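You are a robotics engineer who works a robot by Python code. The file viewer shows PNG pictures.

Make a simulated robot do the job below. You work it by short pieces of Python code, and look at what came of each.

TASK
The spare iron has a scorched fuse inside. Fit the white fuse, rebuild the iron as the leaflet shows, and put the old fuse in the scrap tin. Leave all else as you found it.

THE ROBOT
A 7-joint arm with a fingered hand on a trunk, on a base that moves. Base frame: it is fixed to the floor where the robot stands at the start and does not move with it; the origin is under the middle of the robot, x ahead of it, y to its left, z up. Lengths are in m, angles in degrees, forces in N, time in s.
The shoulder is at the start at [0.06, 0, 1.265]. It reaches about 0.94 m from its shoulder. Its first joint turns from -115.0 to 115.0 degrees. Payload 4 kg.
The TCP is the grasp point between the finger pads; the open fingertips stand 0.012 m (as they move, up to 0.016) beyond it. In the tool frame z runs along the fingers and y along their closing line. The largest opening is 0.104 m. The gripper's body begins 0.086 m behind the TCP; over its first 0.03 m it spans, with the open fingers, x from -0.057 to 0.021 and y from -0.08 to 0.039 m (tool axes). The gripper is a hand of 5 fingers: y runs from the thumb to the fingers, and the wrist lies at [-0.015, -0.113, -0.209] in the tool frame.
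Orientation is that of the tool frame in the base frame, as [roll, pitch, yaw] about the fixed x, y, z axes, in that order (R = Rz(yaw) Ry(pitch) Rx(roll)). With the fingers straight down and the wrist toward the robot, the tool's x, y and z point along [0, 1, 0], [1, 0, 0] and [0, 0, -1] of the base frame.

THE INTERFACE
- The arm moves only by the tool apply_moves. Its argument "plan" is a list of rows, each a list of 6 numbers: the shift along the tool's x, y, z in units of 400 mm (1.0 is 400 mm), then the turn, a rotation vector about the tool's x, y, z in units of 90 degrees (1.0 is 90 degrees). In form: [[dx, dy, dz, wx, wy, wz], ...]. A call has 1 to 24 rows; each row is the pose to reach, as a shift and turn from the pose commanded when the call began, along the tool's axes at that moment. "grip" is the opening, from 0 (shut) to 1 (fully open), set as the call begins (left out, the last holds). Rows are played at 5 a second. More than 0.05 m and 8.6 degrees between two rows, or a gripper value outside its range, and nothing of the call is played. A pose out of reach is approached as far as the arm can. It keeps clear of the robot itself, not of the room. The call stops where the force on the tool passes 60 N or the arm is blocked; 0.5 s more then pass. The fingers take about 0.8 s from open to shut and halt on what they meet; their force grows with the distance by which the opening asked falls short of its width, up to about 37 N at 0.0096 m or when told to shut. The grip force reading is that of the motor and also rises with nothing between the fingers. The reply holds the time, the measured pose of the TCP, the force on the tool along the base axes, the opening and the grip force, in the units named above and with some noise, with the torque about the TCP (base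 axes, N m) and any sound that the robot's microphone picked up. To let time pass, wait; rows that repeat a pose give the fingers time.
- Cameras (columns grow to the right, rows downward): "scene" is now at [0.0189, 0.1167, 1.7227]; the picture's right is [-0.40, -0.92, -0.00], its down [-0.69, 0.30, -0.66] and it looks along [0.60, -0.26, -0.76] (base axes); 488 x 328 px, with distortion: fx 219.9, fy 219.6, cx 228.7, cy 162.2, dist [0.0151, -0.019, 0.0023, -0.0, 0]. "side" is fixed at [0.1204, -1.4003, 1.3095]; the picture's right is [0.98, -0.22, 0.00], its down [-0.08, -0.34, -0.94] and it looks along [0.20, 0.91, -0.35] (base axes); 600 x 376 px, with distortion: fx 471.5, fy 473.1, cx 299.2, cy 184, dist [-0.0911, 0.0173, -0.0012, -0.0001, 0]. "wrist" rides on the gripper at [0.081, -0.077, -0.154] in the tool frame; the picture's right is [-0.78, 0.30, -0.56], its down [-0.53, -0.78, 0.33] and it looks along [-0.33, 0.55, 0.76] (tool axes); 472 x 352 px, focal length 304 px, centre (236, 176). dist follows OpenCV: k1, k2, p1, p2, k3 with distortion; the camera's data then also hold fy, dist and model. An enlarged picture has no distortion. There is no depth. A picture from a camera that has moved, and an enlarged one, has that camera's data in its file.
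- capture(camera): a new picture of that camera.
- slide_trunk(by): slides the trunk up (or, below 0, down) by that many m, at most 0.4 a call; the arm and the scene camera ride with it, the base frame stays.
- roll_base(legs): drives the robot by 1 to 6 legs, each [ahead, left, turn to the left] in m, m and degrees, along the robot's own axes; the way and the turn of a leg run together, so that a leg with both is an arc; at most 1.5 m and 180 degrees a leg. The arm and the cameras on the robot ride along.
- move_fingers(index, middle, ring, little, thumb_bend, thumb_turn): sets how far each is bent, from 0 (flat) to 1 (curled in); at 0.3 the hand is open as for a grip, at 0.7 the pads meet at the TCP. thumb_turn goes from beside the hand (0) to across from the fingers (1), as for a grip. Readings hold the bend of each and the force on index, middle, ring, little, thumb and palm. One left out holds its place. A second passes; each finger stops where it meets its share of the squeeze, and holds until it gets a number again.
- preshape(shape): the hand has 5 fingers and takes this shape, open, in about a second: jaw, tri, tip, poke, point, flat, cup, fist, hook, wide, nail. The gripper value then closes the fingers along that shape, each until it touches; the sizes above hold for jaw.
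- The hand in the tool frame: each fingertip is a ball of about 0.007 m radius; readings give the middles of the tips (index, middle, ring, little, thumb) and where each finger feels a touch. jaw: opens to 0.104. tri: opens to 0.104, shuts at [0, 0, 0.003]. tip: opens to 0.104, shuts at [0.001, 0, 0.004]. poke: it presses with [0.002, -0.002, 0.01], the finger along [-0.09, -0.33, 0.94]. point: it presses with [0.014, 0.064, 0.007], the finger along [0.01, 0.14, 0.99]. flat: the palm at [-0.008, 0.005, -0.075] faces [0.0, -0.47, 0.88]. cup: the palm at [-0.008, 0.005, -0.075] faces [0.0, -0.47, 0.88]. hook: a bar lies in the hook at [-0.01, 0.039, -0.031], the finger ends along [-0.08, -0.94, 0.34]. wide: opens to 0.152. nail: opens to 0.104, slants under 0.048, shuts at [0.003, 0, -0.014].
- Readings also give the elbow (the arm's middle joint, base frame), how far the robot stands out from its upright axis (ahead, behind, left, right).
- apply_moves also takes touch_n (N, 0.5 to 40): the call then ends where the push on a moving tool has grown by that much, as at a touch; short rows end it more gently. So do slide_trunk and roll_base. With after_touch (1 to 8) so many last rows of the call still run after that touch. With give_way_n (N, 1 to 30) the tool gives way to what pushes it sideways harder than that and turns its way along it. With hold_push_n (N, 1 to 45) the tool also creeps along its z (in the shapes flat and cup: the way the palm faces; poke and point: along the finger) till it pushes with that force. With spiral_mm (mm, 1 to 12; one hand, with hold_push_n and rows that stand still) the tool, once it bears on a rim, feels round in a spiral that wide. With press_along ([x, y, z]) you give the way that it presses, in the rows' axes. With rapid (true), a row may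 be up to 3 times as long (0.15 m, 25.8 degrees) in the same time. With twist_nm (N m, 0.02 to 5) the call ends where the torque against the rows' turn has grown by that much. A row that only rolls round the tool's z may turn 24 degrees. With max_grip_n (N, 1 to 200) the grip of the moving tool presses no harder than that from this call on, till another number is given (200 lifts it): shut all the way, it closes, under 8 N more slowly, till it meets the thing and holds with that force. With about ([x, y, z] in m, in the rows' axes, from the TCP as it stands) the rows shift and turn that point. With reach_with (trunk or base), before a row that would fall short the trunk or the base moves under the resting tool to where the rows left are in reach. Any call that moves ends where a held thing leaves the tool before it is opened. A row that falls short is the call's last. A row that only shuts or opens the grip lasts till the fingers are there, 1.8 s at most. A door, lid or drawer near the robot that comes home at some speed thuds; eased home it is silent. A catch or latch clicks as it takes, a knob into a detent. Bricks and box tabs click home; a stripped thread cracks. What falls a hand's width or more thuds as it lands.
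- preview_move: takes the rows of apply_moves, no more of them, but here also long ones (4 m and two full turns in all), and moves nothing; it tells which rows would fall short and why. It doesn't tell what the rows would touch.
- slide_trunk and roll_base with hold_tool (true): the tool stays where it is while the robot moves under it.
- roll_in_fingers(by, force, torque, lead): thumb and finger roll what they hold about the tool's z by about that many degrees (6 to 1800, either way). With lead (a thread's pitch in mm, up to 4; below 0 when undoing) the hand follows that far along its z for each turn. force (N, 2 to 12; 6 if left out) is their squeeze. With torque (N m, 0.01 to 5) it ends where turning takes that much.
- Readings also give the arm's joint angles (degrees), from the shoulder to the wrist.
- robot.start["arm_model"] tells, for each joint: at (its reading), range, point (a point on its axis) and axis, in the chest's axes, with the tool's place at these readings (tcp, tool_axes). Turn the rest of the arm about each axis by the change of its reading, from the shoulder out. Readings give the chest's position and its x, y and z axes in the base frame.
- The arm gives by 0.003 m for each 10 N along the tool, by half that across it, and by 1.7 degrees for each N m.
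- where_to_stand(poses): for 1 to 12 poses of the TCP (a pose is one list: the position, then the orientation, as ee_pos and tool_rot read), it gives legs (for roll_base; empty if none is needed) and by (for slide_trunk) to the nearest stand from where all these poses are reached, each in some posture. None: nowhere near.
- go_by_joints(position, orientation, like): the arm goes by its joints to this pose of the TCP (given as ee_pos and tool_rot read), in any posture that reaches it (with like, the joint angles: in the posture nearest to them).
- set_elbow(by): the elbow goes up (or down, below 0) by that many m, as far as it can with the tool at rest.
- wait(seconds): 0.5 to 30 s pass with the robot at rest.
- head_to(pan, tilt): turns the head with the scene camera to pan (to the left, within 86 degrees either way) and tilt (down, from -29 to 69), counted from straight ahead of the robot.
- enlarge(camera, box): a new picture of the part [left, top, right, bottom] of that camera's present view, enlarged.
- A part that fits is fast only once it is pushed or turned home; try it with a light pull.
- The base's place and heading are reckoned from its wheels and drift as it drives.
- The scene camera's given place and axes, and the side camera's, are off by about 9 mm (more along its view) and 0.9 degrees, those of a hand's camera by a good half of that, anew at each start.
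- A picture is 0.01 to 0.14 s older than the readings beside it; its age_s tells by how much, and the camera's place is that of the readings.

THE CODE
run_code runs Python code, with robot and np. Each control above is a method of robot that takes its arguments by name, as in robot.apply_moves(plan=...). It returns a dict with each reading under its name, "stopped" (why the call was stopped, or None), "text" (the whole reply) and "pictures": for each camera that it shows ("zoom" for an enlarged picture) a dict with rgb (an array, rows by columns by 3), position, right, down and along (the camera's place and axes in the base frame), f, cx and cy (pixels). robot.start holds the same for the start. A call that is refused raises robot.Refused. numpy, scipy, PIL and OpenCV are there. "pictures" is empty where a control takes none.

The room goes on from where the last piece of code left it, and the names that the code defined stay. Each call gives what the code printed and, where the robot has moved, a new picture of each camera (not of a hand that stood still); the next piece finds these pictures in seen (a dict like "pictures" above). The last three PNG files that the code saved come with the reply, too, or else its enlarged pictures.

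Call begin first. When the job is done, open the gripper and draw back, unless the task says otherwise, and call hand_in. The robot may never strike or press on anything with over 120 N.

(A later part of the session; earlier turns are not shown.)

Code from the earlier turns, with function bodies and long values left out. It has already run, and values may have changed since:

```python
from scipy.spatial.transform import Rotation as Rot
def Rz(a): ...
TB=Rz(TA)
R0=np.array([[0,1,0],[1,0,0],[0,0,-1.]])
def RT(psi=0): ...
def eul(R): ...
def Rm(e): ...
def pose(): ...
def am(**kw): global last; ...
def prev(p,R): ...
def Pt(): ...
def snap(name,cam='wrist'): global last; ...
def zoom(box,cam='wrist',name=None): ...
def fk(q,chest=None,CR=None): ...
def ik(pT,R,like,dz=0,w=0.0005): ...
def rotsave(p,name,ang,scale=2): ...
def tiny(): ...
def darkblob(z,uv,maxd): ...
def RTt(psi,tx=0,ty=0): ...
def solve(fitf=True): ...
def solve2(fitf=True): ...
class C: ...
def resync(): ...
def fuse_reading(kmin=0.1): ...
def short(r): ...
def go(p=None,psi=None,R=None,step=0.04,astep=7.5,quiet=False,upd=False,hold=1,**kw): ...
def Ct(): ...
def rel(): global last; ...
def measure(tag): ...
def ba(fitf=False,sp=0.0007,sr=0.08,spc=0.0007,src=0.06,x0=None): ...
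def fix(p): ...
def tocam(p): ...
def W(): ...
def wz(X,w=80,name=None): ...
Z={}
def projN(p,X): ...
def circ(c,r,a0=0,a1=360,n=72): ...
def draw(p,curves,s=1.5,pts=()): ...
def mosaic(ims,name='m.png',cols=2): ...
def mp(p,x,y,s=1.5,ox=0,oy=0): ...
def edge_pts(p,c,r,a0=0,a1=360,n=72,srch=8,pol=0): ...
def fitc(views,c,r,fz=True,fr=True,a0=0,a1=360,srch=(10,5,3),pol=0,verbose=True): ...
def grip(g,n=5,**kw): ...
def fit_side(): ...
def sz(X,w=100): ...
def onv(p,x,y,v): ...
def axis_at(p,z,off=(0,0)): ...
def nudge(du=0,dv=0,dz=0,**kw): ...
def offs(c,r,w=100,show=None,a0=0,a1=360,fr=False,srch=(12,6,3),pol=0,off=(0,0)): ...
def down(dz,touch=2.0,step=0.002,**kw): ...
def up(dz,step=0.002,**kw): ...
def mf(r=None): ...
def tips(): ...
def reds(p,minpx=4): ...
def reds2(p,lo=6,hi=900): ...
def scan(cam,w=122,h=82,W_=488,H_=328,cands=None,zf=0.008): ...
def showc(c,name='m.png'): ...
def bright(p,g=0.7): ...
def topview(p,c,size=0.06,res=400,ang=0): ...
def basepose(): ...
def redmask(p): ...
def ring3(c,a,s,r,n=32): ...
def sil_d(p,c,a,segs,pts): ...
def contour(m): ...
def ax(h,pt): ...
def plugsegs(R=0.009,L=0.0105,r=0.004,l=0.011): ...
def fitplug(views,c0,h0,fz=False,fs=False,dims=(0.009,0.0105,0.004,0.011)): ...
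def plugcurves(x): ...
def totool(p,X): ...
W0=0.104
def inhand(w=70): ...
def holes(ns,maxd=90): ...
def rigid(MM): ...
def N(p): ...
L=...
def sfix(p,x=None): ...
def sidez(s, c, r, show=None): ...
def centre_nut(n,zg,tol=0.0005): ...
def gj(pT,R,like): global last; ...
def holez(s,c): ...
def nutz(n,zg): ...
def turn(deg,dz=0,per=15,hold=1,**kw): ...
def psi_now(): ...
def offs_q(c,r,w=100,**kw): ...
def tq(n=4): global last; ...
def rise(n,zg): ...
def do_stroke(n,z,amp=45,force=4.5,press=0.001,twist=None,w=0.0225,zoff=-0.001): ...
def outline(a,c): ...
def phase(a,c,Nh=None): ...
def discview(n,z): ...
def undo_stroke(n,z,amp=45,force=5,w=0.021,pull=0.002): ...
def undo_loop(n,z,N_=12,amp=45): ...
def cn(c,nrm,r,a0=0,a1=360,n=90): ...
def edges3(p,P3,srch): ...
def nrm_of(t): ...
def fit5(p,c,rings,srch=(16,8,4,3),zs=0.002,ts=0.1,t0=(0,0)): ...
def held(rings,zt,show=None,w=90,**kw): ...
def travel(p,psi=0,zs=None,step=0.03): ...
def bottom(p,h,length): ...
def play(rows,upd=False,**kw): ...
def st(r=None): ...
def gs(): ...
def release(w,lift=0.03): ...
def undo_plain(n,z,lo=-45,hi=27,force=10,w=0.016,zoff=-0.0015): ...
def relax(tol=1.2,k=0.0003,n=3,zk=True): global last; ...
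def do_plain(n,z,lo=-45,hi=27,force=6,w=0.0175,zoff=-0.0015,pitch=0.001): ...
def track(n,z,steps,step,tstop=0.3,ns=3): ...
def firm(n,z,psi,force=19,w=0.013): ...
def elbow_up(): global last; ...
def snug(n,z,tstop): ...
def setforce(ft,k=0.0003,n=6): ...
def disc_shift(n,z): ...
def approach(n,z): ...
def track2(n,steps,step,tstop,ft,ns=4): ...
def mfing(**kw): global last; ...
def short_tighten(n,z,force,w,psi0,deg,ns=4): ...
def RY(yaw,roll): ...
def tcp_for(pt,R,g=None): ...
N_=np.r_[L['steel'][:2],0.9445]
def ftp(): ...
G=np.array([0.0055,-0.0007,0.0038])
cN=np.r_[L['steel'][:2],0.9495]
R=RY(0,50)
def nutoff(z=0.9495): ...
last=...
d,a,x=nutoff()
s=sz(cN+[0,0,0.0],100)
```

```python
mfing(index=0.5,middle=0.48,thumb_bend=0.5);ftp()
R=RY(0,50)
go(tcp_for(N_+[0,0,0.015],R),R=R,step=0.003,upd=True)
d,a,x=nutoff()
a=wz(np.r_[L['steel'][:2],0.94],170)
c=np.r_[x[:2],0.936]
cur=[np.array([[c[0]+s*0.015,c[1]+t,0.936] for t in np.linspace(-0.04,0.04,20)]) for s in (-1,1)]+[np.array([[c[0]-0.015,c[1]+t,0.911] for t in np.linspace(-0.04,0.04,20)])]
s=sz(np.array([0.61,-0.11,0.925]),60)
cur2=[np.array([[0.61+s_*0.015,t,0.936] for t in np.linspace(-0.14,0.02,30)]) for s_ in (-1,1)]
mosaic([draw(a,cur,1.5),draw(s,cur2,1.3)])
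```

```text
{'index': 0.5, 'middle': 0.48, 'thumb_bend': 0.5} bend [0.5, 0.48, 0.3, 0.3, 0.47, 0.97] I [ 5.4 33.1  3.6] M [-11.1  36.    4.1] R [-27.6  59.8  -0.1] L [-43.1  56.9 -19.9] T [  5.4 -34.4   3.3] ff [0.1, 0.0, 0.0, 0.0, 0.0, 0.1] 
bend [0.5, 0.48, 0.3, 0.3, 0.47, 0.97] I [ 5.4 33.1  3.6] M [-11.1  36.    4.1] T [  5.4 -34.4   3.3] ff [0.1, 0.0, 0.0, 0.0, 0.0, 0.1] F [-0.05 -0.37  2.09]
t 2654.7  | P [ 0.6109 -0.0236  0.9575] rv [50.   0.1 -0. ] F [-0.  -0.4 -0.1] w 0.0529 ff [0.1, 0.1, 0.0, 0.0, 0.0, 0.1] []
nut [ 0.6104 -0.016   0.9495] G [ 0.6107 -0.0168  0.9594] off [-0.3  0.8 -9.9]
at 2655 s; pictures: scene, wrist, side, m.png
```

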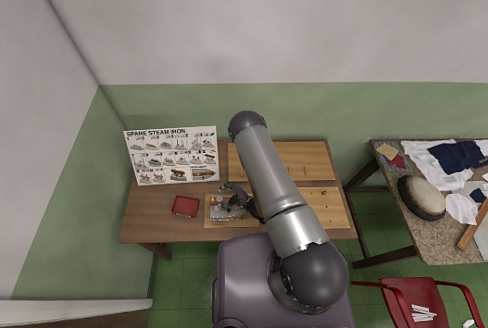

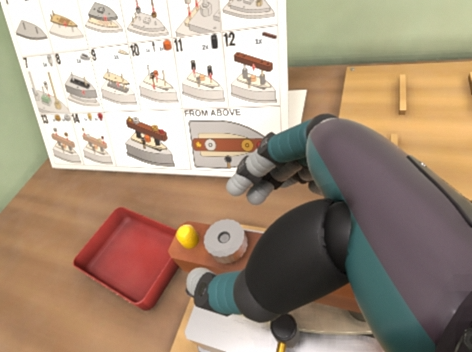

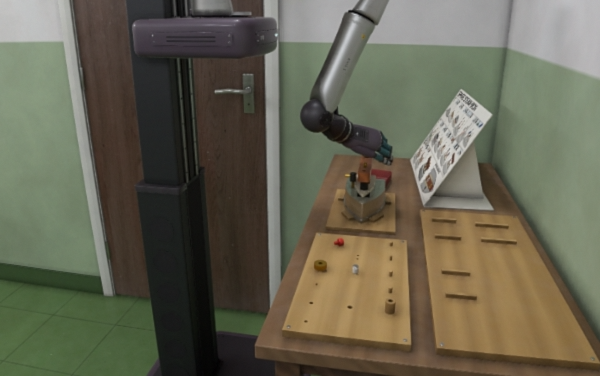

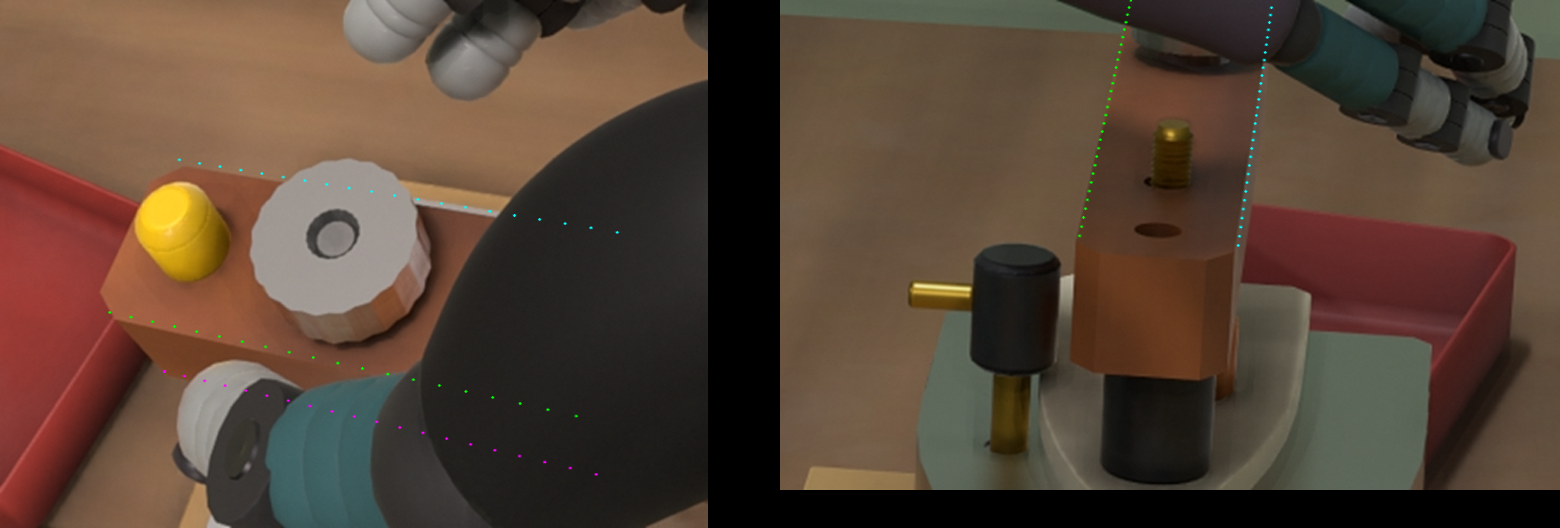

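```python
up(0.025,step=0.005)
mfing(index=0.66,thumb_bend=0.66);ftp()
mfing(index=0.75,thumb_bend=0.75);ftp()
last=robot.wait(seconds=1);ftp()
mfing(index=0.85,thumb_bend=0.85);ftp()
play([[0]*6]*3,max_grip_n=60);ftp()
mfing(index=0.86,thumb_bend=0.86);ftp()
last=robot.wait(seconds=1);ftp()
play([[0]*6]*3,max_grip_n=28);ftp()
mfing(index=0.5,middle=0.48,thumb_bend=0.5);ftp()
```

```text
{'index': 0.66, 'thumb_bend': 0.66} bend [0.65, 0.48, 0.3, 0.3, 0.67, 0.99] I [ 6.2 12.5  4.2] M [-11.1  36.    4.1] R [-27.6  59.8  -0.1] L [-43.1  56.9 -19.9] T [  5.  -14.3   2.4] ff [0.1, 0.0, 0.0, 0.0, 0.0, 0.0] 
bend [0.65, 0.48, 0.3, 0.3, 0.67, 0.99] I [ 6.2 12.5  4.2] M [-11.1  36.    4.1] T [  5.  -14.3   2.4] ff [0.1, 0.0, 0.0, 0.0, 0.0, 0.0] F [-0.21  0.15 -0.04]
{'index': 0.75, 'thumb_bend': 0.75} bend [0.72, 0.48, 0.3, 0.3, 0.71, 0.99] I [5.9 4.1 0.5] M [-11.1  36.    4.1] R [-27.6  59.8  -0.1] L [-43.1  56.9 -19.9] T [ 5.1 -5.5  2.4] ff [0.0, 0.0, 0.0, 0.1, 0.0, 0.0] 
bend [0.72, 0.48, 0.3, 0.3, 0.71, 0.99] I [5.9 4.1 0.5] M [-11.1  36.    4.1] T [ 5.1 -5.5  2.4] ff [0.0, 0.0, 0.0, 0.1, 0.0, 0.0] F [-0.03  0.01  0.17]
bend [0.72, 0.48, 0.3, 0.3, 0.71, 0.99] I [6.6 4.5 0.6] M [-11.1  36.    4.1] T [ 5.1 -5.5  2.4] ff [0.0, 0.1, 0.0, 0.0, 0.0, 0.0] F [-0.02 -0.03  0.03]
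{'index': 0.85, 'thumb_bend': 0.85} bend [0.71, 0.48, 0.3, 0.3, 0.74, 1.0] I [4.9 8.6 1.5] M [-11.1  36.    4.1] R [-27.6  59.8  -0.1] L [-43.1  56.9 -19.9] T [ 6.  -0.3 -1.6] ff [0.0, 0.0, 0.0, 0.0, 0.0, 0.0] 
bend [0.71, 0.48, 0.3, 0.3, 0.74, 1.0] I [4.9 8.6 1.5] M [-11.1  36.    4.1] T [ 6.  -0.3 -1.6] ff [0.0, 0.0, 0.0, 0.0, 0.0, 0.0] F [-0.09  0.17 -0.14]
bend [0.71, 0.48, 0.3, 0.3, 0.74, 0.99] I [13.7  6.4  0.3] M [-11.1  36.    4.1] T [ 7.1 -1.8 -0.3] ff [0.0, 0.0, 0.0, 0.0, 0.1, 0.1] F [-0.32 -0.06 -0.36]
{'index': 0.86, 'thumb_bend': 0.86} bend [0.71, 0.48, 0.3, 0.3, 0.74, 1.0] I [4.  8.8 0.2] M [-11.1  36.    4.1] R [-27.6  59.8  -0.1] L [-43.1  56.9 -19.9] T [ 4.8 -0.4 -0.4] ff [0.0, 0.0, 0.1, 0.0, 0.0, 0.0] 
bend [0.71, 0.48, 0.3, 0.3, 0.74, 1.0] I [4.  8.8 0.2] M [-11.1  36.    4.1] T [ 4.8 -0.4 -0.4] ff [0.0, 0.0, 0.1, 0.0, 0.0, 0.0] F [-0.12  0.15 -0.09]
bend [0.71, 0.48, 0.3, 0.3, 0.74, 1.0] I [4.  8.8 0.2] M [-11.1  36.    4.1] T [ 4.8 -0.4 -0.4] ff [0.0, 0.0, 0.0, 0.1, 0.1, 0.0] F [0.21 0.1  0.  ]
bend [0.7, 0.48, 0.3, 0.3, 0.75, 1.0] I [ 5.5 11.   0.9] M [-11.1  36.    4.1] T [ 5.6  1.7 -2. ] ff [0.0, 0.0, 0.1, 0.0, 0.0, 0.0] F [0.09 0.07 0.04]
{'index': 0.5, 'middle': 0.48, 'thumb_bend': 0.5} bend [0.5, 0.48, 0.3, 0.3, 0.5, 0.97] I [ 5.4 32.3  3.3] M [-11.1  36.    4.1] R [-27.6  59.8  -0.1] L [-43.1  56.9 -19.9] T [  6.  -34.2   2.6] ff [0.0, 0.0, 0.0, 0.1, 0.0, 0.0] 
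bend [0.5, 0.48, 0.3, 0.3, 0.5, 0.97] I [ 5.4 32.3  3.3] M [-11.1  36.    4.1] T [  6.  -34.2   2.6] ff [0.0, 0.0, 0.0, 0.1, 0.0, 0.0] F [-0.12 -0.27 -0.12]
at 2665 s; pictures: scene, wrist, side
```

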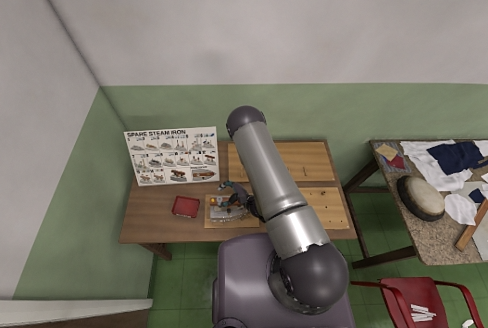

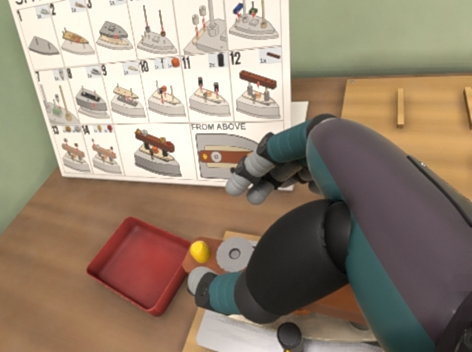

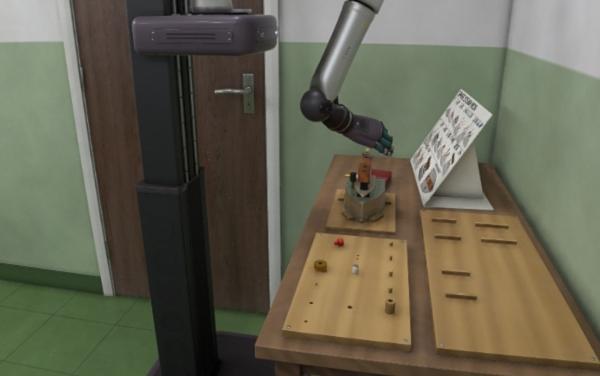

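```python
R=RY(0,50)
go(tcp_for(N_+[0,0,0.012],R),R=R,step=0.006,upd=True)
d,a,x=nutoff()
nudge(d[0],d[1],0)
down(Ct()[2]+(TB.T@C.R@G)[2]-0.9440,touch=3)
d,a,x=nutoff()
def ftp():
    ft=(np.array(last['fingertips'])*1000).round(1);print('I',ft[0],'M',ft[1],'R',ft[2],'T',ft[4],'ff',last['finger forces'],'F',mf())
def mfq(**kw):
    global last
    last=robot.move_fingers(**kw);print(kw,end=' ');ftp()
for b in (0.56,0.59,0.61,0.63,0.65):
    mfq(middle=b)
    if last['finger forces'][1]>3 or abs(mf()[0])>3.5: break
d,a,x=nutoff()
s=sz(cN+[0,0,-0.01],100)
mosaic([draw(a,[circ(x[:3],x[3])],1.0),s['rgb']])
```

```text
t 2666.5  | P [ 0.6111 -0.0229  0.9549] rv [50.1 -0.   0. ] F [-0.4  0.2  0. ] w 0.0518 ff [0.0, 0.0, 0.0, 0.0, 0.1, 0.0] []
nut [ 0.6103 -0.0164  0.9495] G [ 0.6102 -0.0163  0.957 ] off [ 0.  -0.1 -7.5]
t 2669.0  | P [ 0.6104 -0.0239  0.9429] rv [50.  -0.  -0.1] F [ 0.1 -0.4  0.2] w 0.0518 ff [0.1, 0.0, 0.1, 0.0, 0.0, 0.1] []
nut [ 0.6104 -0.0163  0.9495] G [ 0.6103 -0.0173  0.9441] off [0.1 1.  5.4]
{'middle': 0.56} I [ 5.4 32.3  3.3] M [-11.4  25.1   3.7] R [-27.6  59.8  -0.1] T [  4.5 -35.2   3.7] ff [0.0, 0.0, 0.1, 0.1, 0.0, 0.0] F [ 0.12  0.06 -0.42]
{'middle': 0.59} I [ 5.4 32.3  3.3] M [-11.2  21.2   3.7] R [-27.6  59.8  -0.1] T [  4.5 -35.2   3.7] ff [0.0, 0.1, 0.0, 0.0, 0.0, 0.0] F [-0.02  0.19 -0.02]
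{'middle': 0.61} I [ 5.4 32.3  3.3] M [-11.   20.    4.3] R [-27.6  59.8  -0.1] T [  4.5 -35.2   3.7] ff [0.0, 0.1, 0.1, 0.0, 0.0, 0.0] F [ 0.54 -0.24  0.34]
{'middle': 0.63} I [ 5.9 33.1  3.9] M [-10.6  17.6   4.1] R [-27.6  59.8  -0.1] T [  5.3 -33.6   3.1] ff [0.0, 0.0, 0.0, 0.1, 0.0, 0.0] F [ 2.12 -0.84  1.12]
{'middle': 0.65} I [ 5.9 33.1  3.9] M [-10.9  17.1   5.5] R [-27.6  59.8  -0.1] T [  5.3 -33.6   3.1] ff [0.0, 0.0, 0.1, 0.0, 0.1, 0.0] F [ 3.01 -1.75  2.17]
nut [ 0.6101 -0.017   0.9495] G [ 0.6111 -0.0191  0.9446] off [-1.   2.1  4.9]
at 2674 s; pictures: scene, wrist, side, m.png
```

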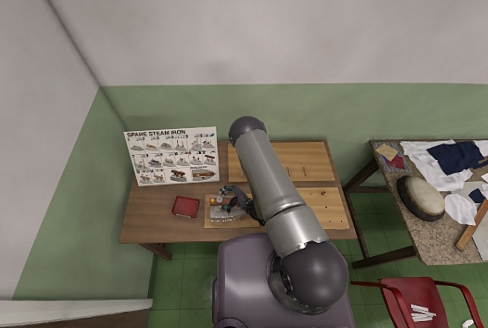

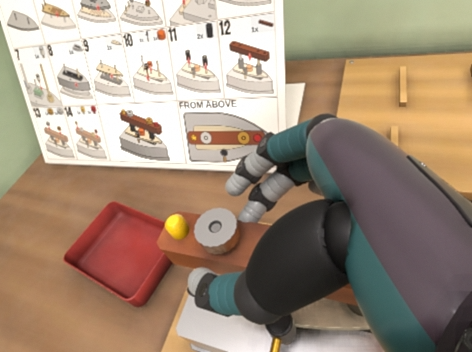

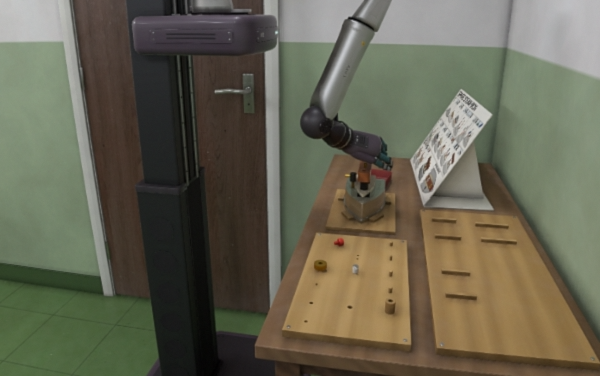

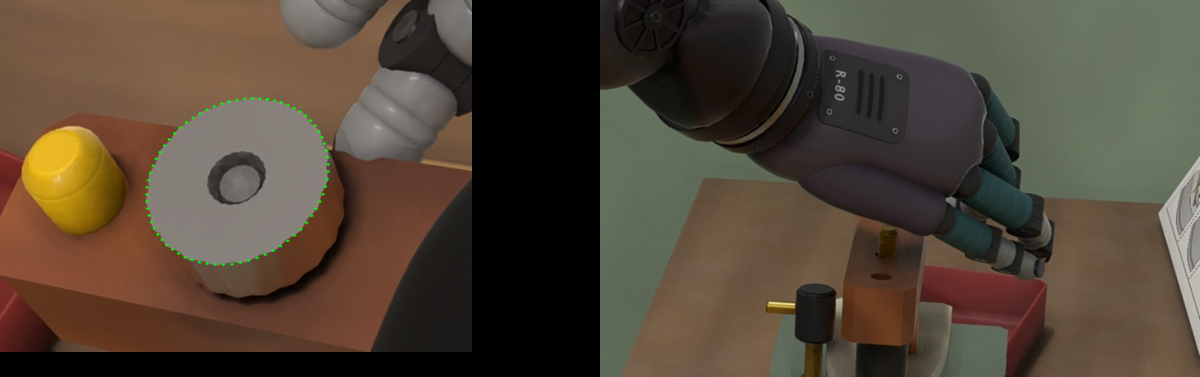

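```python
mfq(middle=0.61)
nudge(0,0.0012,-0.0005)
mfq(index=0.585,thumb_bend=0.6)
mfq(index=0.64,thumb_bend=0.65)
mfq(index=0.67,middle=0.64,thumb_bend=0.70)
if np.linalg.norm(mf()[:2])<5: mfq(index=0.70,middle=0.67,thumb_bend=0.74)
if np.linalg.norm(mf()[:2])<5: mfq(index=0.73,middle=0.70,thumb_bend=0.78)
print(last['grasp_force'],tq())
d,a,x=nutoff()
s=sz(cN+[0,0,-0.01],100)
mosaic([draw(a,[circ(x[:3],x[3])],1.0),s['rgb']])
```

```text
{'middle': 0.61} I [ 5.9 33.1  3.9] M [-10.5  20.    4.1] R [-27.6  59.8  -0.1] T [  5.3 -33.6   3.1] ff [0.0, 0.1, 0.0, 0.0, 0.0, 0.1] F [ 1.5  -1.1   1.24]
{'index': 0.585, 'thumb_bend': 0.6} I [ 5.7 23.   4.2] M [-10.5  20.    4.1] R [-27.6  59.8  -0.1] T [  7.  -21.5   3.2] ff [0.1, 0.0, 0.0, 0.0, 0.1, 0.0] F [ 0.86 -0.71  0.65]
{'index': 0.64, 'thumb_bend': 0.65} I [ 7.2 15.1  3.7] M [-10.5  20.    4.1] R [-27.6  59.8  -0.1] T [  4.9 -18.5   3.6] ff [8.9, 0.1, 0.0, 0.1, 11.4, 0.0] F [-1.13 -0.86  2.01]
{'index': 0.67, 'middle': 0.64, 'thumb_bend': 0.7} I [ 5.7 17.6  5.8] M [-11.1  18.    4.6] R [-27.6  59.8  -0.1] T [  6.1 -17.6   5.4] ff [5.4, 0.1, 0.1, 0.0, 11.3, 0.1] F [-2.15 -2.44  3.4 ]
{'index': 0.7, 'middle': 0.67, 'thumb_bend': 0.74} I [ 7.1 16.5  6.1] M [-11.2  15.5   4.9] R [-27.6  59.8  -0.1] T [  6.3 -19.4   5.4] ff [5.9, 0.0, 0.0, 0.0, 15.6, 0.0] F [-1.6  -4.22  4.39]
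{'index': 0.73, 'middle': 0.7, 'thumb_bend': 0.78} I [ 7.1 16.5  6.1] M [-11.7  15.1   6.4] R [-27.6  59.8  -0.1] T [  6.3 -19.4   5.4] ff [6.5, 4.4, 0.0, 0.0, 18.5, 0.0] F [-1.32 -5.28  4.95]
14.4 [-0.101 -0.127  0.258]
nut [ 0.61   -0.0168  0.9495] G [ 0.6106 -0.0203  0.946 ] off [-0.5  3.5  3.5]
at 2685 s; pictures: scene, wrist, side, m.png
```

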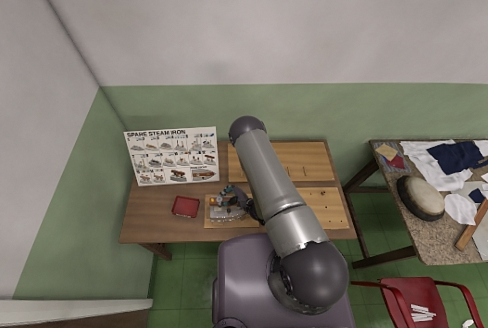

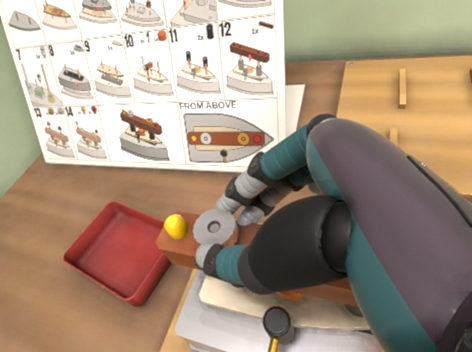

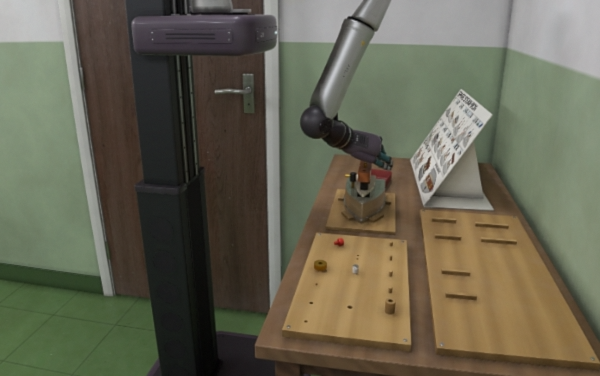

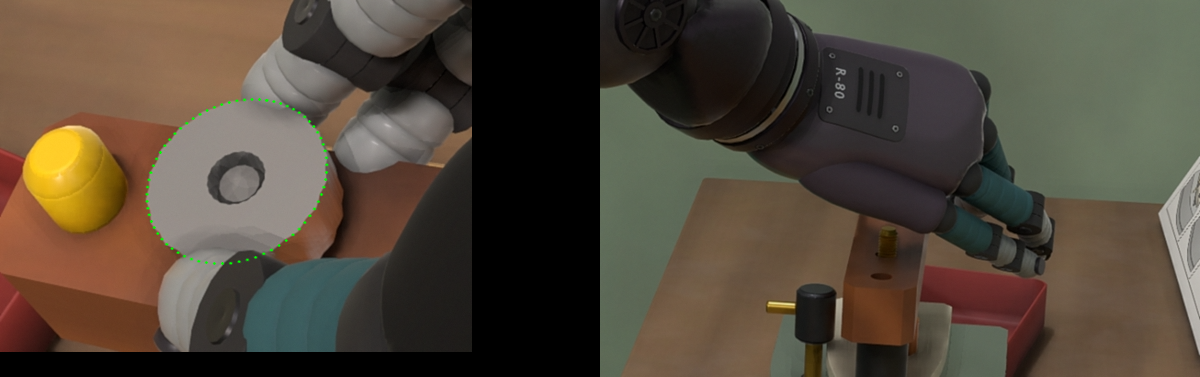

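```python
mfq(index=0.66,middle=0.63,thumb_bend=0.68)
mfq(index=0.5,middle=0.48,thumb_bend=0.5)
mfq(index=0.5,middle=0.48,thumb_bend=0.5)
up(0.05,step=0.005)
def RP(yaw,pitch): return TB@Rz(np.radians(yaw))@Rot.from_rotvec([0,pitch,0],degrees=True).as_matrix()@R0
G=np.array([0,-0.0003,0.0045])
M_=np.array([0.6102-0.0012,-0.0168,0.938])
R=RP(-15,-21)
go(tcp_for(M_+[0,0,0.06],R),R=R,astep=5,upd=True)
last=robot.preshape(shape='tri');resync()
grip(0.038/W0,n=5,max_grip_n=28);ftp()
elbow_up()
go(tcp_for(M_+[0,0,0.03],R),R=R,step=0.008,upd=True)
d,a,x=nutoff()
print(rise('steel',0.9495))
s=sz(cN+[0,0,-0.0],100)
mosaic([draw(a,[circ(x[:3],x[3])],1.0),s['rgb']])
```

```text
{'index': 0.66, 'middle': 0.63, 'thumb_bend': 0.68} I [ 6.  20.4  5.5] M [-11.9  19.7   3.4] R [-27.6  59.8  -0.1] T [  3.3 -16.5   4.1] ff [1.7, 0.1, 0.0, 0.1, 11.6, 0.0] F [-3.04 -3.97  5.63]
{'index': 0.5, 'middle': 0.48, 'thumb_bend': 0.5} I [ 6.  32.7  4.5] M [-11.3  35.3   4.1] R [-27.6  59.8  -0.1] T [  5.2 -36.4   3.3] ff [0.0, 0.0, 0.0, 0.0, 0.0, 0.0] F [-1.48 -0.66  1.43]
{'index': 0.5, 'middle': 0.48, 'thumb_bend': 0.5} I [ 6.  32.7  4.5] M [-11.3  35.3   4.1] R [-27.6  59.8  -0.1] T [  5.9 -35.4   2.9] ff [0.1, 0.0, 0.0, 0.0, 0.0, 0.0] F [ 0.38  0.02 -0.1 ]
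t 2698.4  | P [ 0.6069 -0.0169  1.0033] rv [ -2.7 -20.9 -14.8] F [ 0.1 -0.4 -1.4] w 0.0531 ff [0.1, 0.1, 0.0, 0.0, 0.0, 0.0] []
I [ 8.4 24.8  2.7] M [-9.1 25.7  3.7] R [-24.9  -6.8 -55.1] T [ -0.1 -27.6   2.8] ff [0.1, 0.1, 0.0, 0.0, 0.0, 0.0] F [ 0.05 -0.01 -0.01]
elbow [-46.0, 76.2, 9.5, 117.9, 60.7, -72.8, 8.7] [0.52 0.04 1.49] 
t 2703.7  | P [ 0.6097 -0.0166  0.9709] rv [ -2.9 -20.9 -14.9] F [ 0.5 -0.8 -0.3] w 0.0383 ff [0.1, 0.0, 0.1, 0.1, 0.0, 0.1] []
nut [ 0.6103 -0.0168  0.9495] G [ 0.6107 -0.0166  0.9676] off [ -0.5  -0.2 -18.1]
(np.float64(0.9495709801749149), np.float64(0.02), np.float64(0.39))
at 2704 s; pictures: scene, wrist, side, m.png
```

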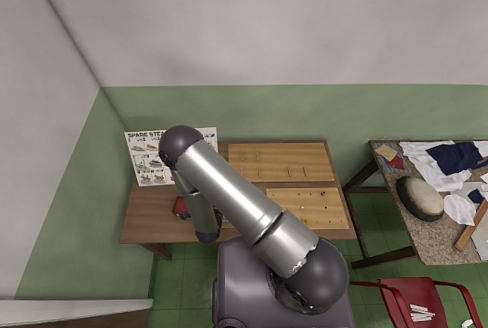

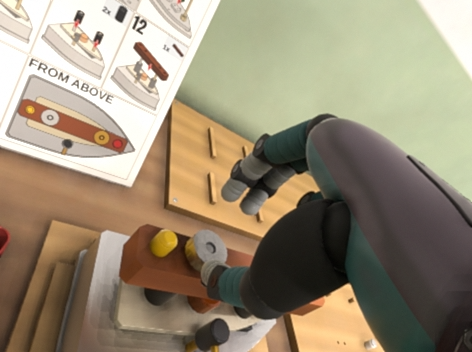

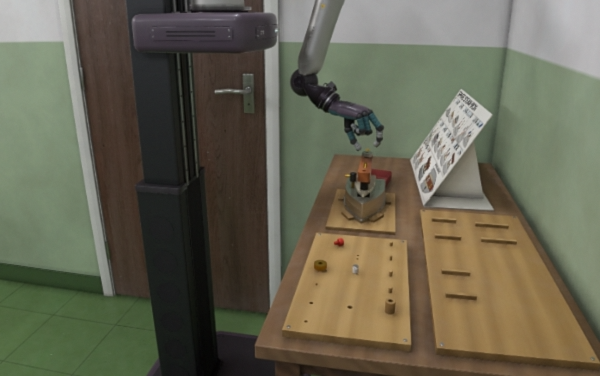

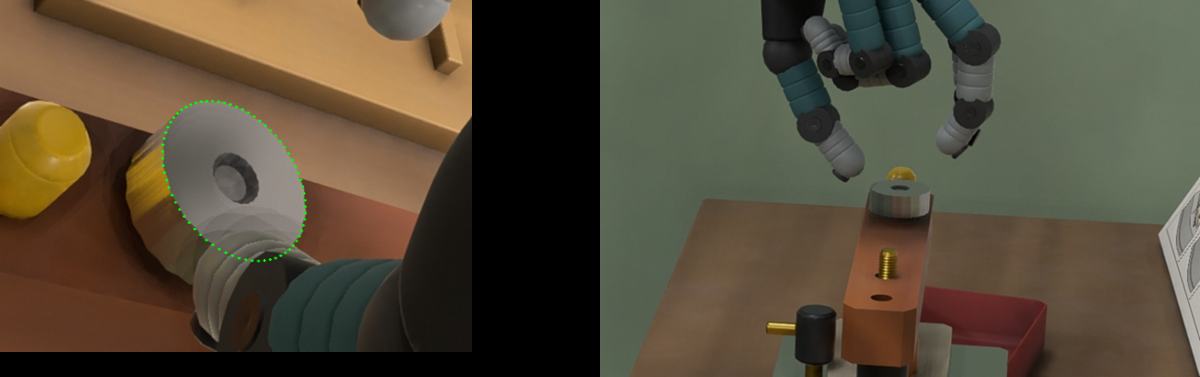

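```python
nudge(d[0]-0.001,d[1],0)
down(0.015,touch=3)
down(Ct()[2]+(TB.T@C.R@G)[2]-0.9372,touch=3)
if not last['stopped']:
    grip(0.021/W0,n=6,max_grip_n=8);ftp();print(last['grip_width'],last['grasp_force'],tq())
a=wz(cN,110)
s=sz(cN+[0,0,-0.005],50)
print(a['tcp']+a['R']@G)
mosaic([a['rgb'],s['rgb']])
```

```text
t 2706.5  | P [ 0.6061 -0.0168  0.9564] rv [ -2.9 -20.9 -14.9] F [0.2 0.6 0.1] w 0.0383 ff [0.0, 0.1, 0.0, 0.0, 0.0, 0.1] []
t 2708.6  | P [ 0.6069 -0.0154  0.942 ] rv [ -2.9 -20.9 -14.9] F [-0.  -0.2  0.1] w 0.0383 ff [0.0, 0.0, 0.1, 0.0, 0.0, 0.0] []
I [ 8.5 18.6  4.9] M [-8.7 21.5  4.4] R [-24.7  -5.3 -64.8] T [ -0.4 -14.5   0.5] ff [4.8, 4.0, 0.1, 0.0, 1.4, 0.1] F [-1.84  0.63  8.22]
0.0256 7.8 [0.063 0.402 0.06 ]
[ 0.6071 -0.0143  0.9423]
at 2715 s; pictures: scene, wrist, side, m.png
```

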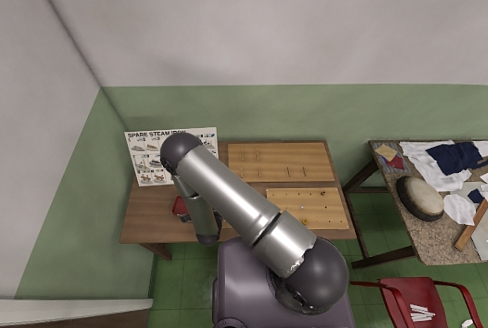

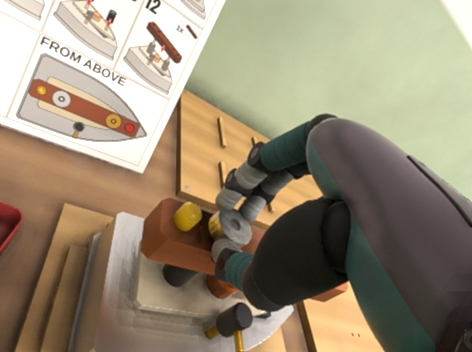

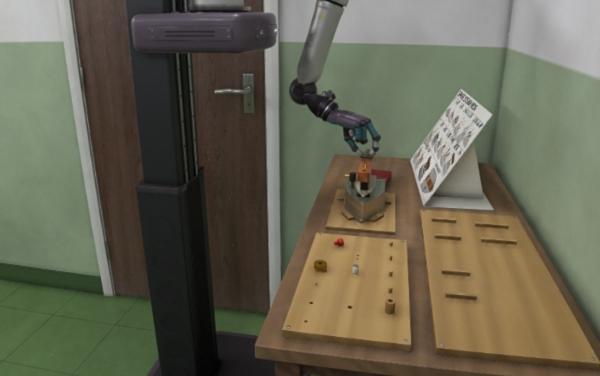

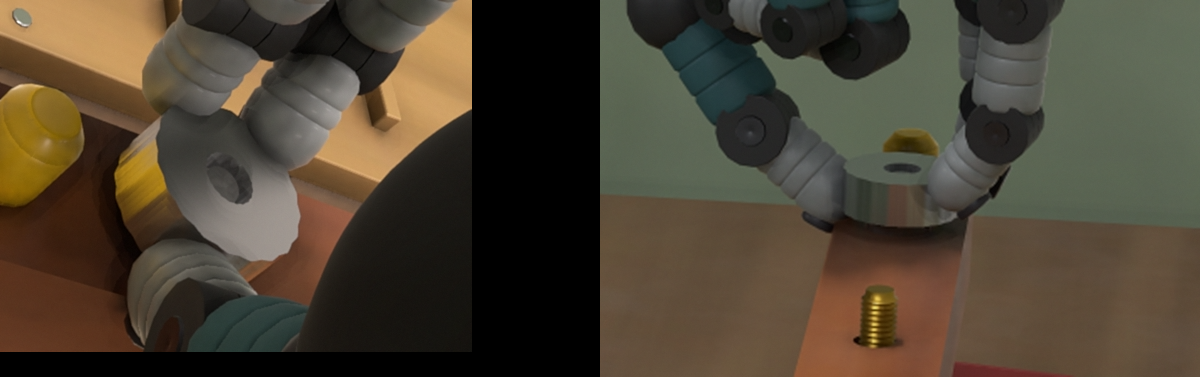

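```python
def tipsW():
    p=Pt();Rm_=TB.T@Rm(last['tool_rot']);return [p+Rm_@np.array(t) for t in last['fingertips']]
def ball(s,c,r=0.007):
    t=np.linspace(0,2*np.pi,24);return c+r*(np.outer(np.cos(t),s['right'])+np.outer(np.sin(t),s['down']))
def sideview(w=32,c=None):
    s=sz(cN+[0,0,-0.006] if c is None else c,w);tw=tipsW()
    cur=[np.vstack([ball(s,tw[i]) for i in (0,1,4)]),np.vstack([circ(cN,0.0134,n=30),circ(cN-[0,0,0.0095],0.0134,n=30)]),np.array([[cN[0]+k*0.015,cN[1]+t,0.936] for k in (-1,1) for t in np.linspace(-0.03,0.0,8)])]
    print('tips',[(tw[i]-np.r_[cN[:2],0]).round(4).tolist() for i in (0,1,4)])
    return draw(s,cur,1.3)
last=robot.wait(seconds=0.5);ftp()
i1=sideview()
grip(0.038/W0,n=6,max_grip_n=20);last=robot.wait(seconds=1);ftp()
i2=sideview()
mosaic([i1,i2])
```

```text
I [10.1 19.   4.2] M [-9.4 20.2  3.9] R [-24.7  -5.3 -64.8] T [  0.1 -13.4  -0.2] ff [4.8, 3.7, 0.0, 0.0, 1.0, 0.0] F [-1.6   1.97 13.71]
tips [[0.0176, 0.0067, 0.9496], [0.0136, -0.0124, 0.9503], [-0.0157, 0.0052, 0.9421]]
I [ 9.5 27.1  3.3] M [-8.5 25.7  4.4] R [-25.1  -6.1 -54.6] T [  0.  -26.    3.2] ff [0.0, 0.0, 0.0, 0.0, 0.0, 0.0] F [-0.05  0.11  0.34]
tips [[0.026, 0.0057, 0.9565], [0.0205, -0.0115, 0.955], [-0.0245, 0.0092, 0.938]]
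at 2725 s; pictures: scene, wrist, side, m.png
```

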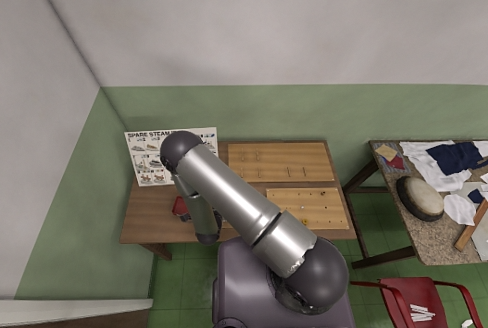

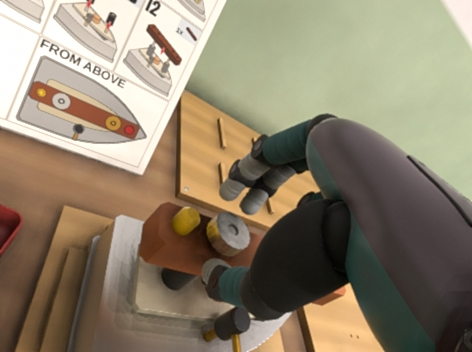

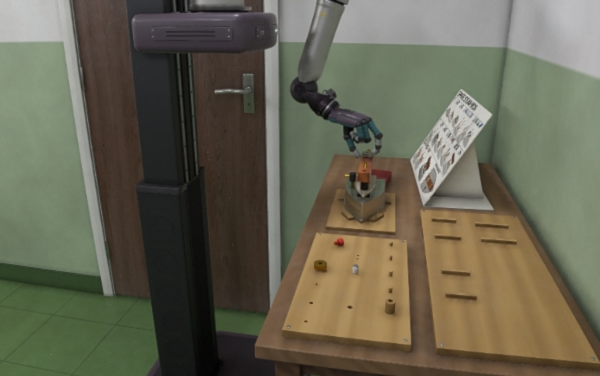

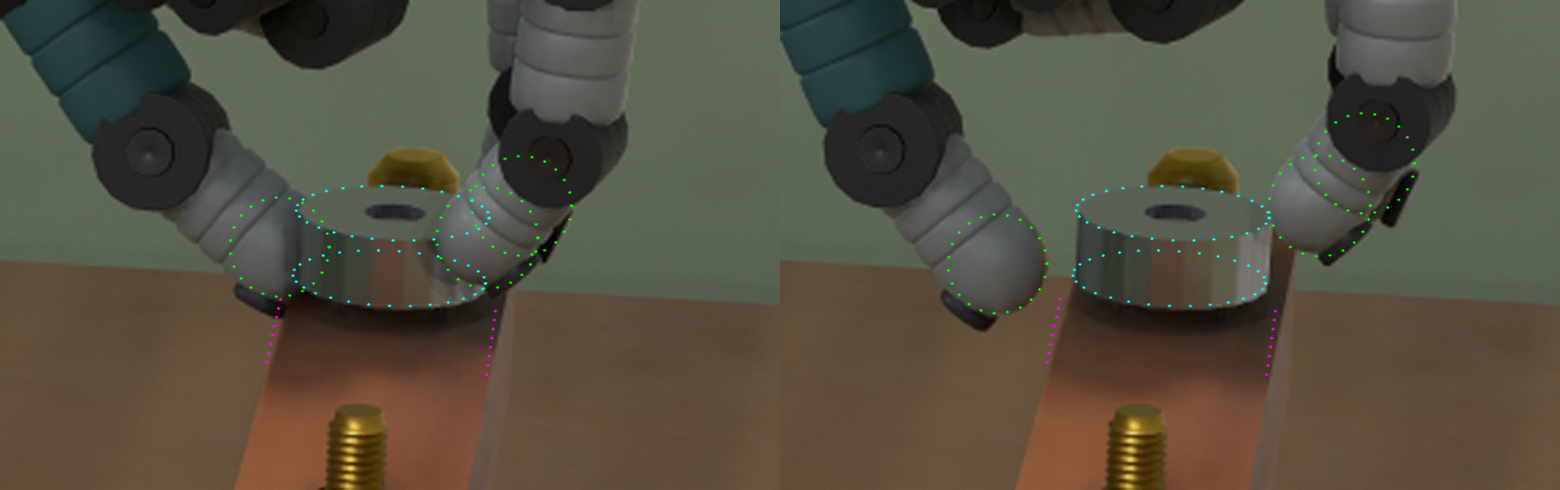

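```python
print('C',Ct(),'P',Pt());print(last['text'])
resync()
down(Ct()[2]+(TB.T@C.R@G)[2]-0.9365,touch=3)
print('C',Ct(),'P',Pt())
i1=sideview()
r=grip(0.031/W0,n=4,max_grip_n=20);print('C',Ct(),'P',Pt());ftp()
r=grip(0.027/W0,n=4);print('C',Ct(),'P',Pt());ftp();print(r['text'])
i2=sideview()
mosaic([i1,i2])
```

```text
C [ 0.6072 -0.0167  0.9415] P [ 0.6082 -0.0135  0.9501]
t: 2724.6
ee_pos: [0.5546, -0.2501, 0.9501]
tool_rot: [159.4, 0.1, 52.1]
contact_force: [0.1, -0.2, 0.0]
mean force: [0.0, 0.12, 0.34]
wrist_torque: [0.01, 0.02, 0.04]
grip_width: 0.038
grasp_force: 0.0
shape: tri
bend: [0.54, 0.55, 0.95, 0.96, 0.55, 1.0]
finger forces: [0.0, 0.0, 0.0, 0.0, 0.0, 0.0]
fingertips: [[0.0095, 0.0271, 0.0033], [-0.0085, 0.0257, 0.0044], [-0.0251, -0.0061, -0.0546], [-0.0361, -0.0083, -0.062], [0.0, -0.026, 0.0032]]
joint angles: [-46.5, 84.8, 8.6, 110.4, 58.8, -72.5, 10.0]
elbow: [0.5044, -0.163, 1.4425]
trunk travel left (down, up): [-0.989, 0.001]
robot x, y, heading: [0.1317, -0.2745, -22.9]
stands out: [0.426, 0.276, 0.328, 0.276]
chest position: [0.1331, -0.2739, 1.4087]
chest axes: [[0.919, -0.3943, -0.0011], [0.3943, 0.919, -0.0018], [0.0017, 0.0013, 1.0]]
head pan, tilt: [0.0, 58.1]
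t 2726.4  | P [ 0.6073 -0.0164  0.9316] rv [ -2.8 -20.9 -14.7] F [ 0.9 -0.1  1.8] w 0.0387 ff [0.0, 0.1, 0.1, 0.1, 0.0, 0.0] []
C [ 0.6082 -0.0135  0.9408] P [ 0.6073 -0.0164  0.9316]
tips [[0.025, 0.0028, 0.9382], [0.0203, -0.0152, 0.9374], [-0.0254, 0.0063, 0.9193]]
C [ 0.6082 -0.0135  0.9408] P [ 0.6057 -0.0152  0.9357]
I [ 8.6 20.8  4. ] M [-9.  23.4  3.5] R [-25.2  -6.  -60.6] T [ -0.6 -19.8   3.2] ff [0.0, 0.1, 0.0, 0.0, 0.0, 0.1] F [-1.12  1.    7.1 ]
C [ 0.6082 -0.0135  0.9408] P [ 0.604  -0.0148  0.9381]
I [ 8.6 20.8  4. ] M [-9.  23.4  3.5] R [-25.7  -5.2 -63.4] T [  1.1 -13.    0.7] ff [4.6, 3.6, 0.0, 0.0, 1.8, 0.0] F [-3.85  1.73 13.21]
t: 2729.7
ee_pos: [0.5502, -0.2496, 0.9381]
tool_rot: [159.0, -0.2, 52.3]
contact_force: [1.0, 1.5, 5.6]
mean force: [-2.87, 3.1, 13.21]
wrist_torque: [-0.09, -0.01, 0.04]
grip_width: 0.0295
grasp_force: 9.9
shape: tri
bend: [0.59, 0.57, 1.0, 1.0, 0.61, 1.0]
finger forces: [4.6, 3.6, 0.0, 0.0, 1.8, 0.0]
fingertips: [[0.0086, 0.0208, 0.004], [-0.009, 0.0234, 0.0035], [-0.0257, -0.0052, -0.0634], [-0.0365, -0.0054, -0.0703], [0.0011, -0.013, 0.0007]]
touch: [[0.0068, 0.0176, 0.0028], [-0.0108, 0.0213, 0.0081], -, -, [0.0017, -0.0094, 0.0018]]
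joint angles: [-46.9, 87.3, 8.5, 108.6, 58.4, -73.1, 10.9]
elbow: [0.507, -0.156, 1.4259]
joints allow a turn about the tool's z of: [270.0, -230.0]
trunk travel left (down, up): [-0.989, 0.001]
robot x, y, heading: [0.1317, -0.2744, -22.9]
stands out: [0.421, 0.276, 0.332, 0.276]
chest position: [0.1301, -0.2735, 1.4095]
chest axes: [[0.9191, -0.3941, 0.0004], [0.3941, 0.9191, -0.0018], [0.0004, 0.0018, 1.0]]
head pan, tilt: [0.0, 58.1]
tips [[0.016, 0.005, 0.9418], [0.0137, -0.0126, 0.9432], [-0.0175, 0.0061, 0.9328]]
at 2730 s; pictures: scene, wrist, side, m.png
```

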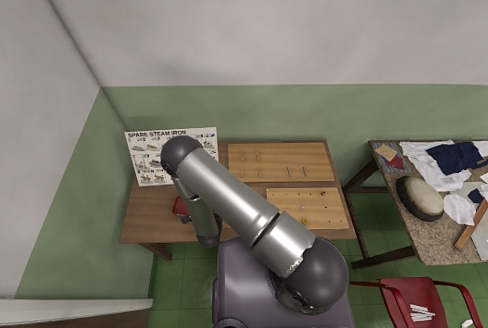

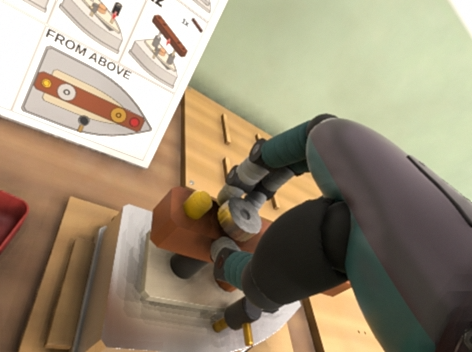

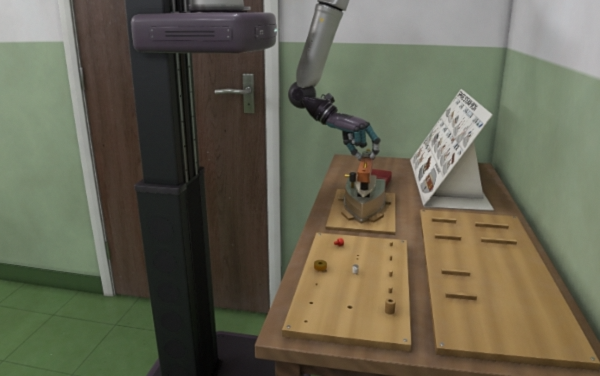

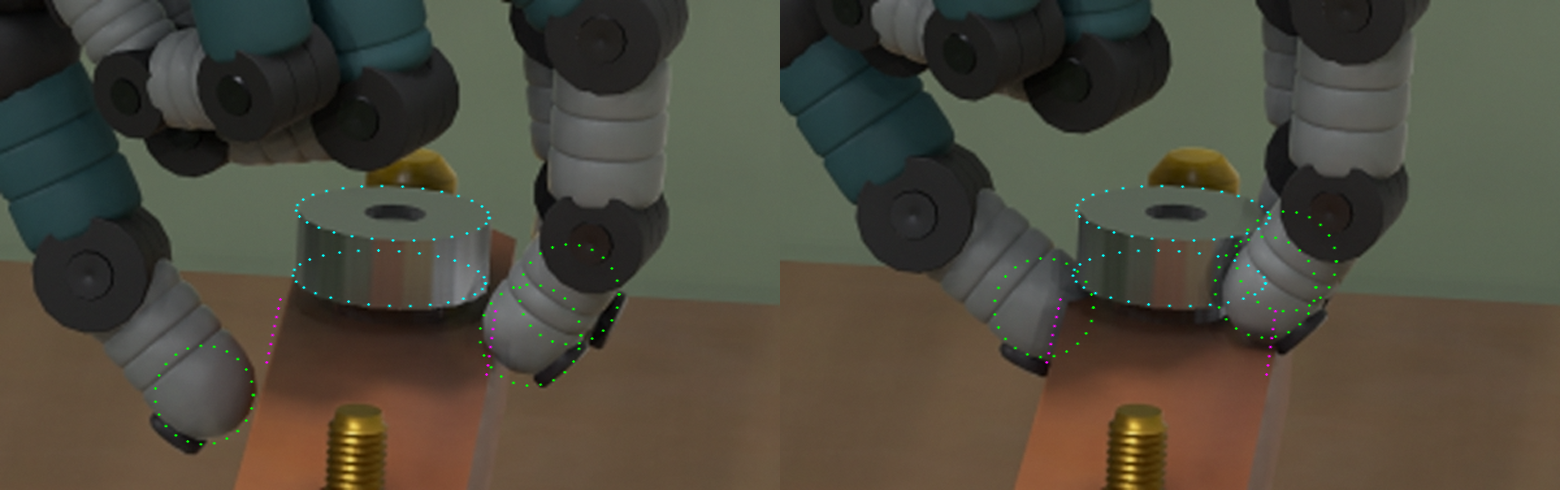

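```python
grip(0.042/W0,n=5)
up(0.02,step=0.004);last=robot.wait(seconds=0.5)
ps=[]
for k in range(4): last=robot.wait(seconds=0.5);ps.append(pose()[0])
C.p=np.mean(ps,0);C.R=pose()[1];C.n=4
G=np.array([0,0,0.004])
R=RP(-15,-30)
M_=np.array([0.6102-0.0006,-0.0168,0.9358])
go(tcp_for(M_+[0,0,0.025],R),R=R,astep=4,upd=True)
print('C',Ct(),'P',Pt(),last['joint angles'],last['trunk travel left (down, up)'] if 'trunk travel left (down, up)' in last else '')
d,a,x=nutoff()
nudge(d[0]-0.0006,d[1],0)
down(Ct()[2]+(TB.T@C.R@G)[2]-0.9358,touch=3)
print('C',Ct(),'P',Pt())
i1=sideview()
r=grip(0.031/W0,n=4,max_grip_n=20);print('C',Ct(),'P',Pt());ftp()
r=grip(0.027/W0,n=4);print('C',Ct(),'P',Pt());ftp();print(r.get('touch'))
i2=sideview()
mosaic([i1,i2])
```

```text
t 2741.3  | P [ 0.6075 -0.015   0.9633] rv [ -4.2 -29.6 -14.6] F [-0.4  0.2  0.2] w 0.0411 ff [0.0, 0.1, 0.0, 0.0, 0.0, 0.0] []
C [ 0.6076 -0.016   0.9641] P [ 0.6075 -0.015   0.9633] [-50.9, 88.2, 8.6, 108.5, 64.1, -81.6, 11.7] [-0.99, 0.0]
nut [ 0.6106 -0.0164  0.9495] G [ 0.6096 -0.0157  0.9597] off [  1.   -0.6 -10.2]
t 2745.0  | P [ 0.6084 -0.0162  0.9383] rv [ -4.2 -29.7 -14.6] F [-0.3  0.5  0.3] w 0.0411 ff [0.1, 0.0, 0.0, 0.0, 0.1, 0.0] []
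C [ 0.608  -0.0167  0.9393] P [ 0.6084 -0.0162  0.9383]
tips [[0.0271, 0.0019, 0.9481], [0.0214, -0.0141, 0.9489], [-0.0252, 0.0069, 0.9212]]
C [ 0.608  -0.0167  0.9393] P [ 0.608  -0.0166  0.9386]
I [ 9.8 23.5  3.6] M [-8.3 22.9  4.9] R [-23.6  -7.1 -56. ] T [ -1.1 -25.3   2.9] ff [0.0, 0.1, 0.1, 0.1, 0.0, 0.0] F [-2.59  0.67  2.32]
C [ 0.608  -0.0167  0.9393] P [ 0.6059 -0.0151  0.9426]
I [ 9.  22.1  3.7] M [-9.3 21.7  3.9] R [-24.6  -6.1 -64.1] T [ -1.5 -13.6   0.3] ff [4.4, 4.5, 0.0, 0.0, 3.2, 0.0] F [-6.55  1.24  7.66]
[[0.0067, 0.0184, 0.0019], [-0.0085, 0.0177, 0.0021], None, None, [0.0007, -0.0139, 0.0081]]
tips [[0.0182, 0.005, 0.9502], [0.0132, -0.0126, 0.9499], [-0.0162, 0.0033, 0.9357]]
at 2749 s; pictures: scene, wrist, side, m.png
```

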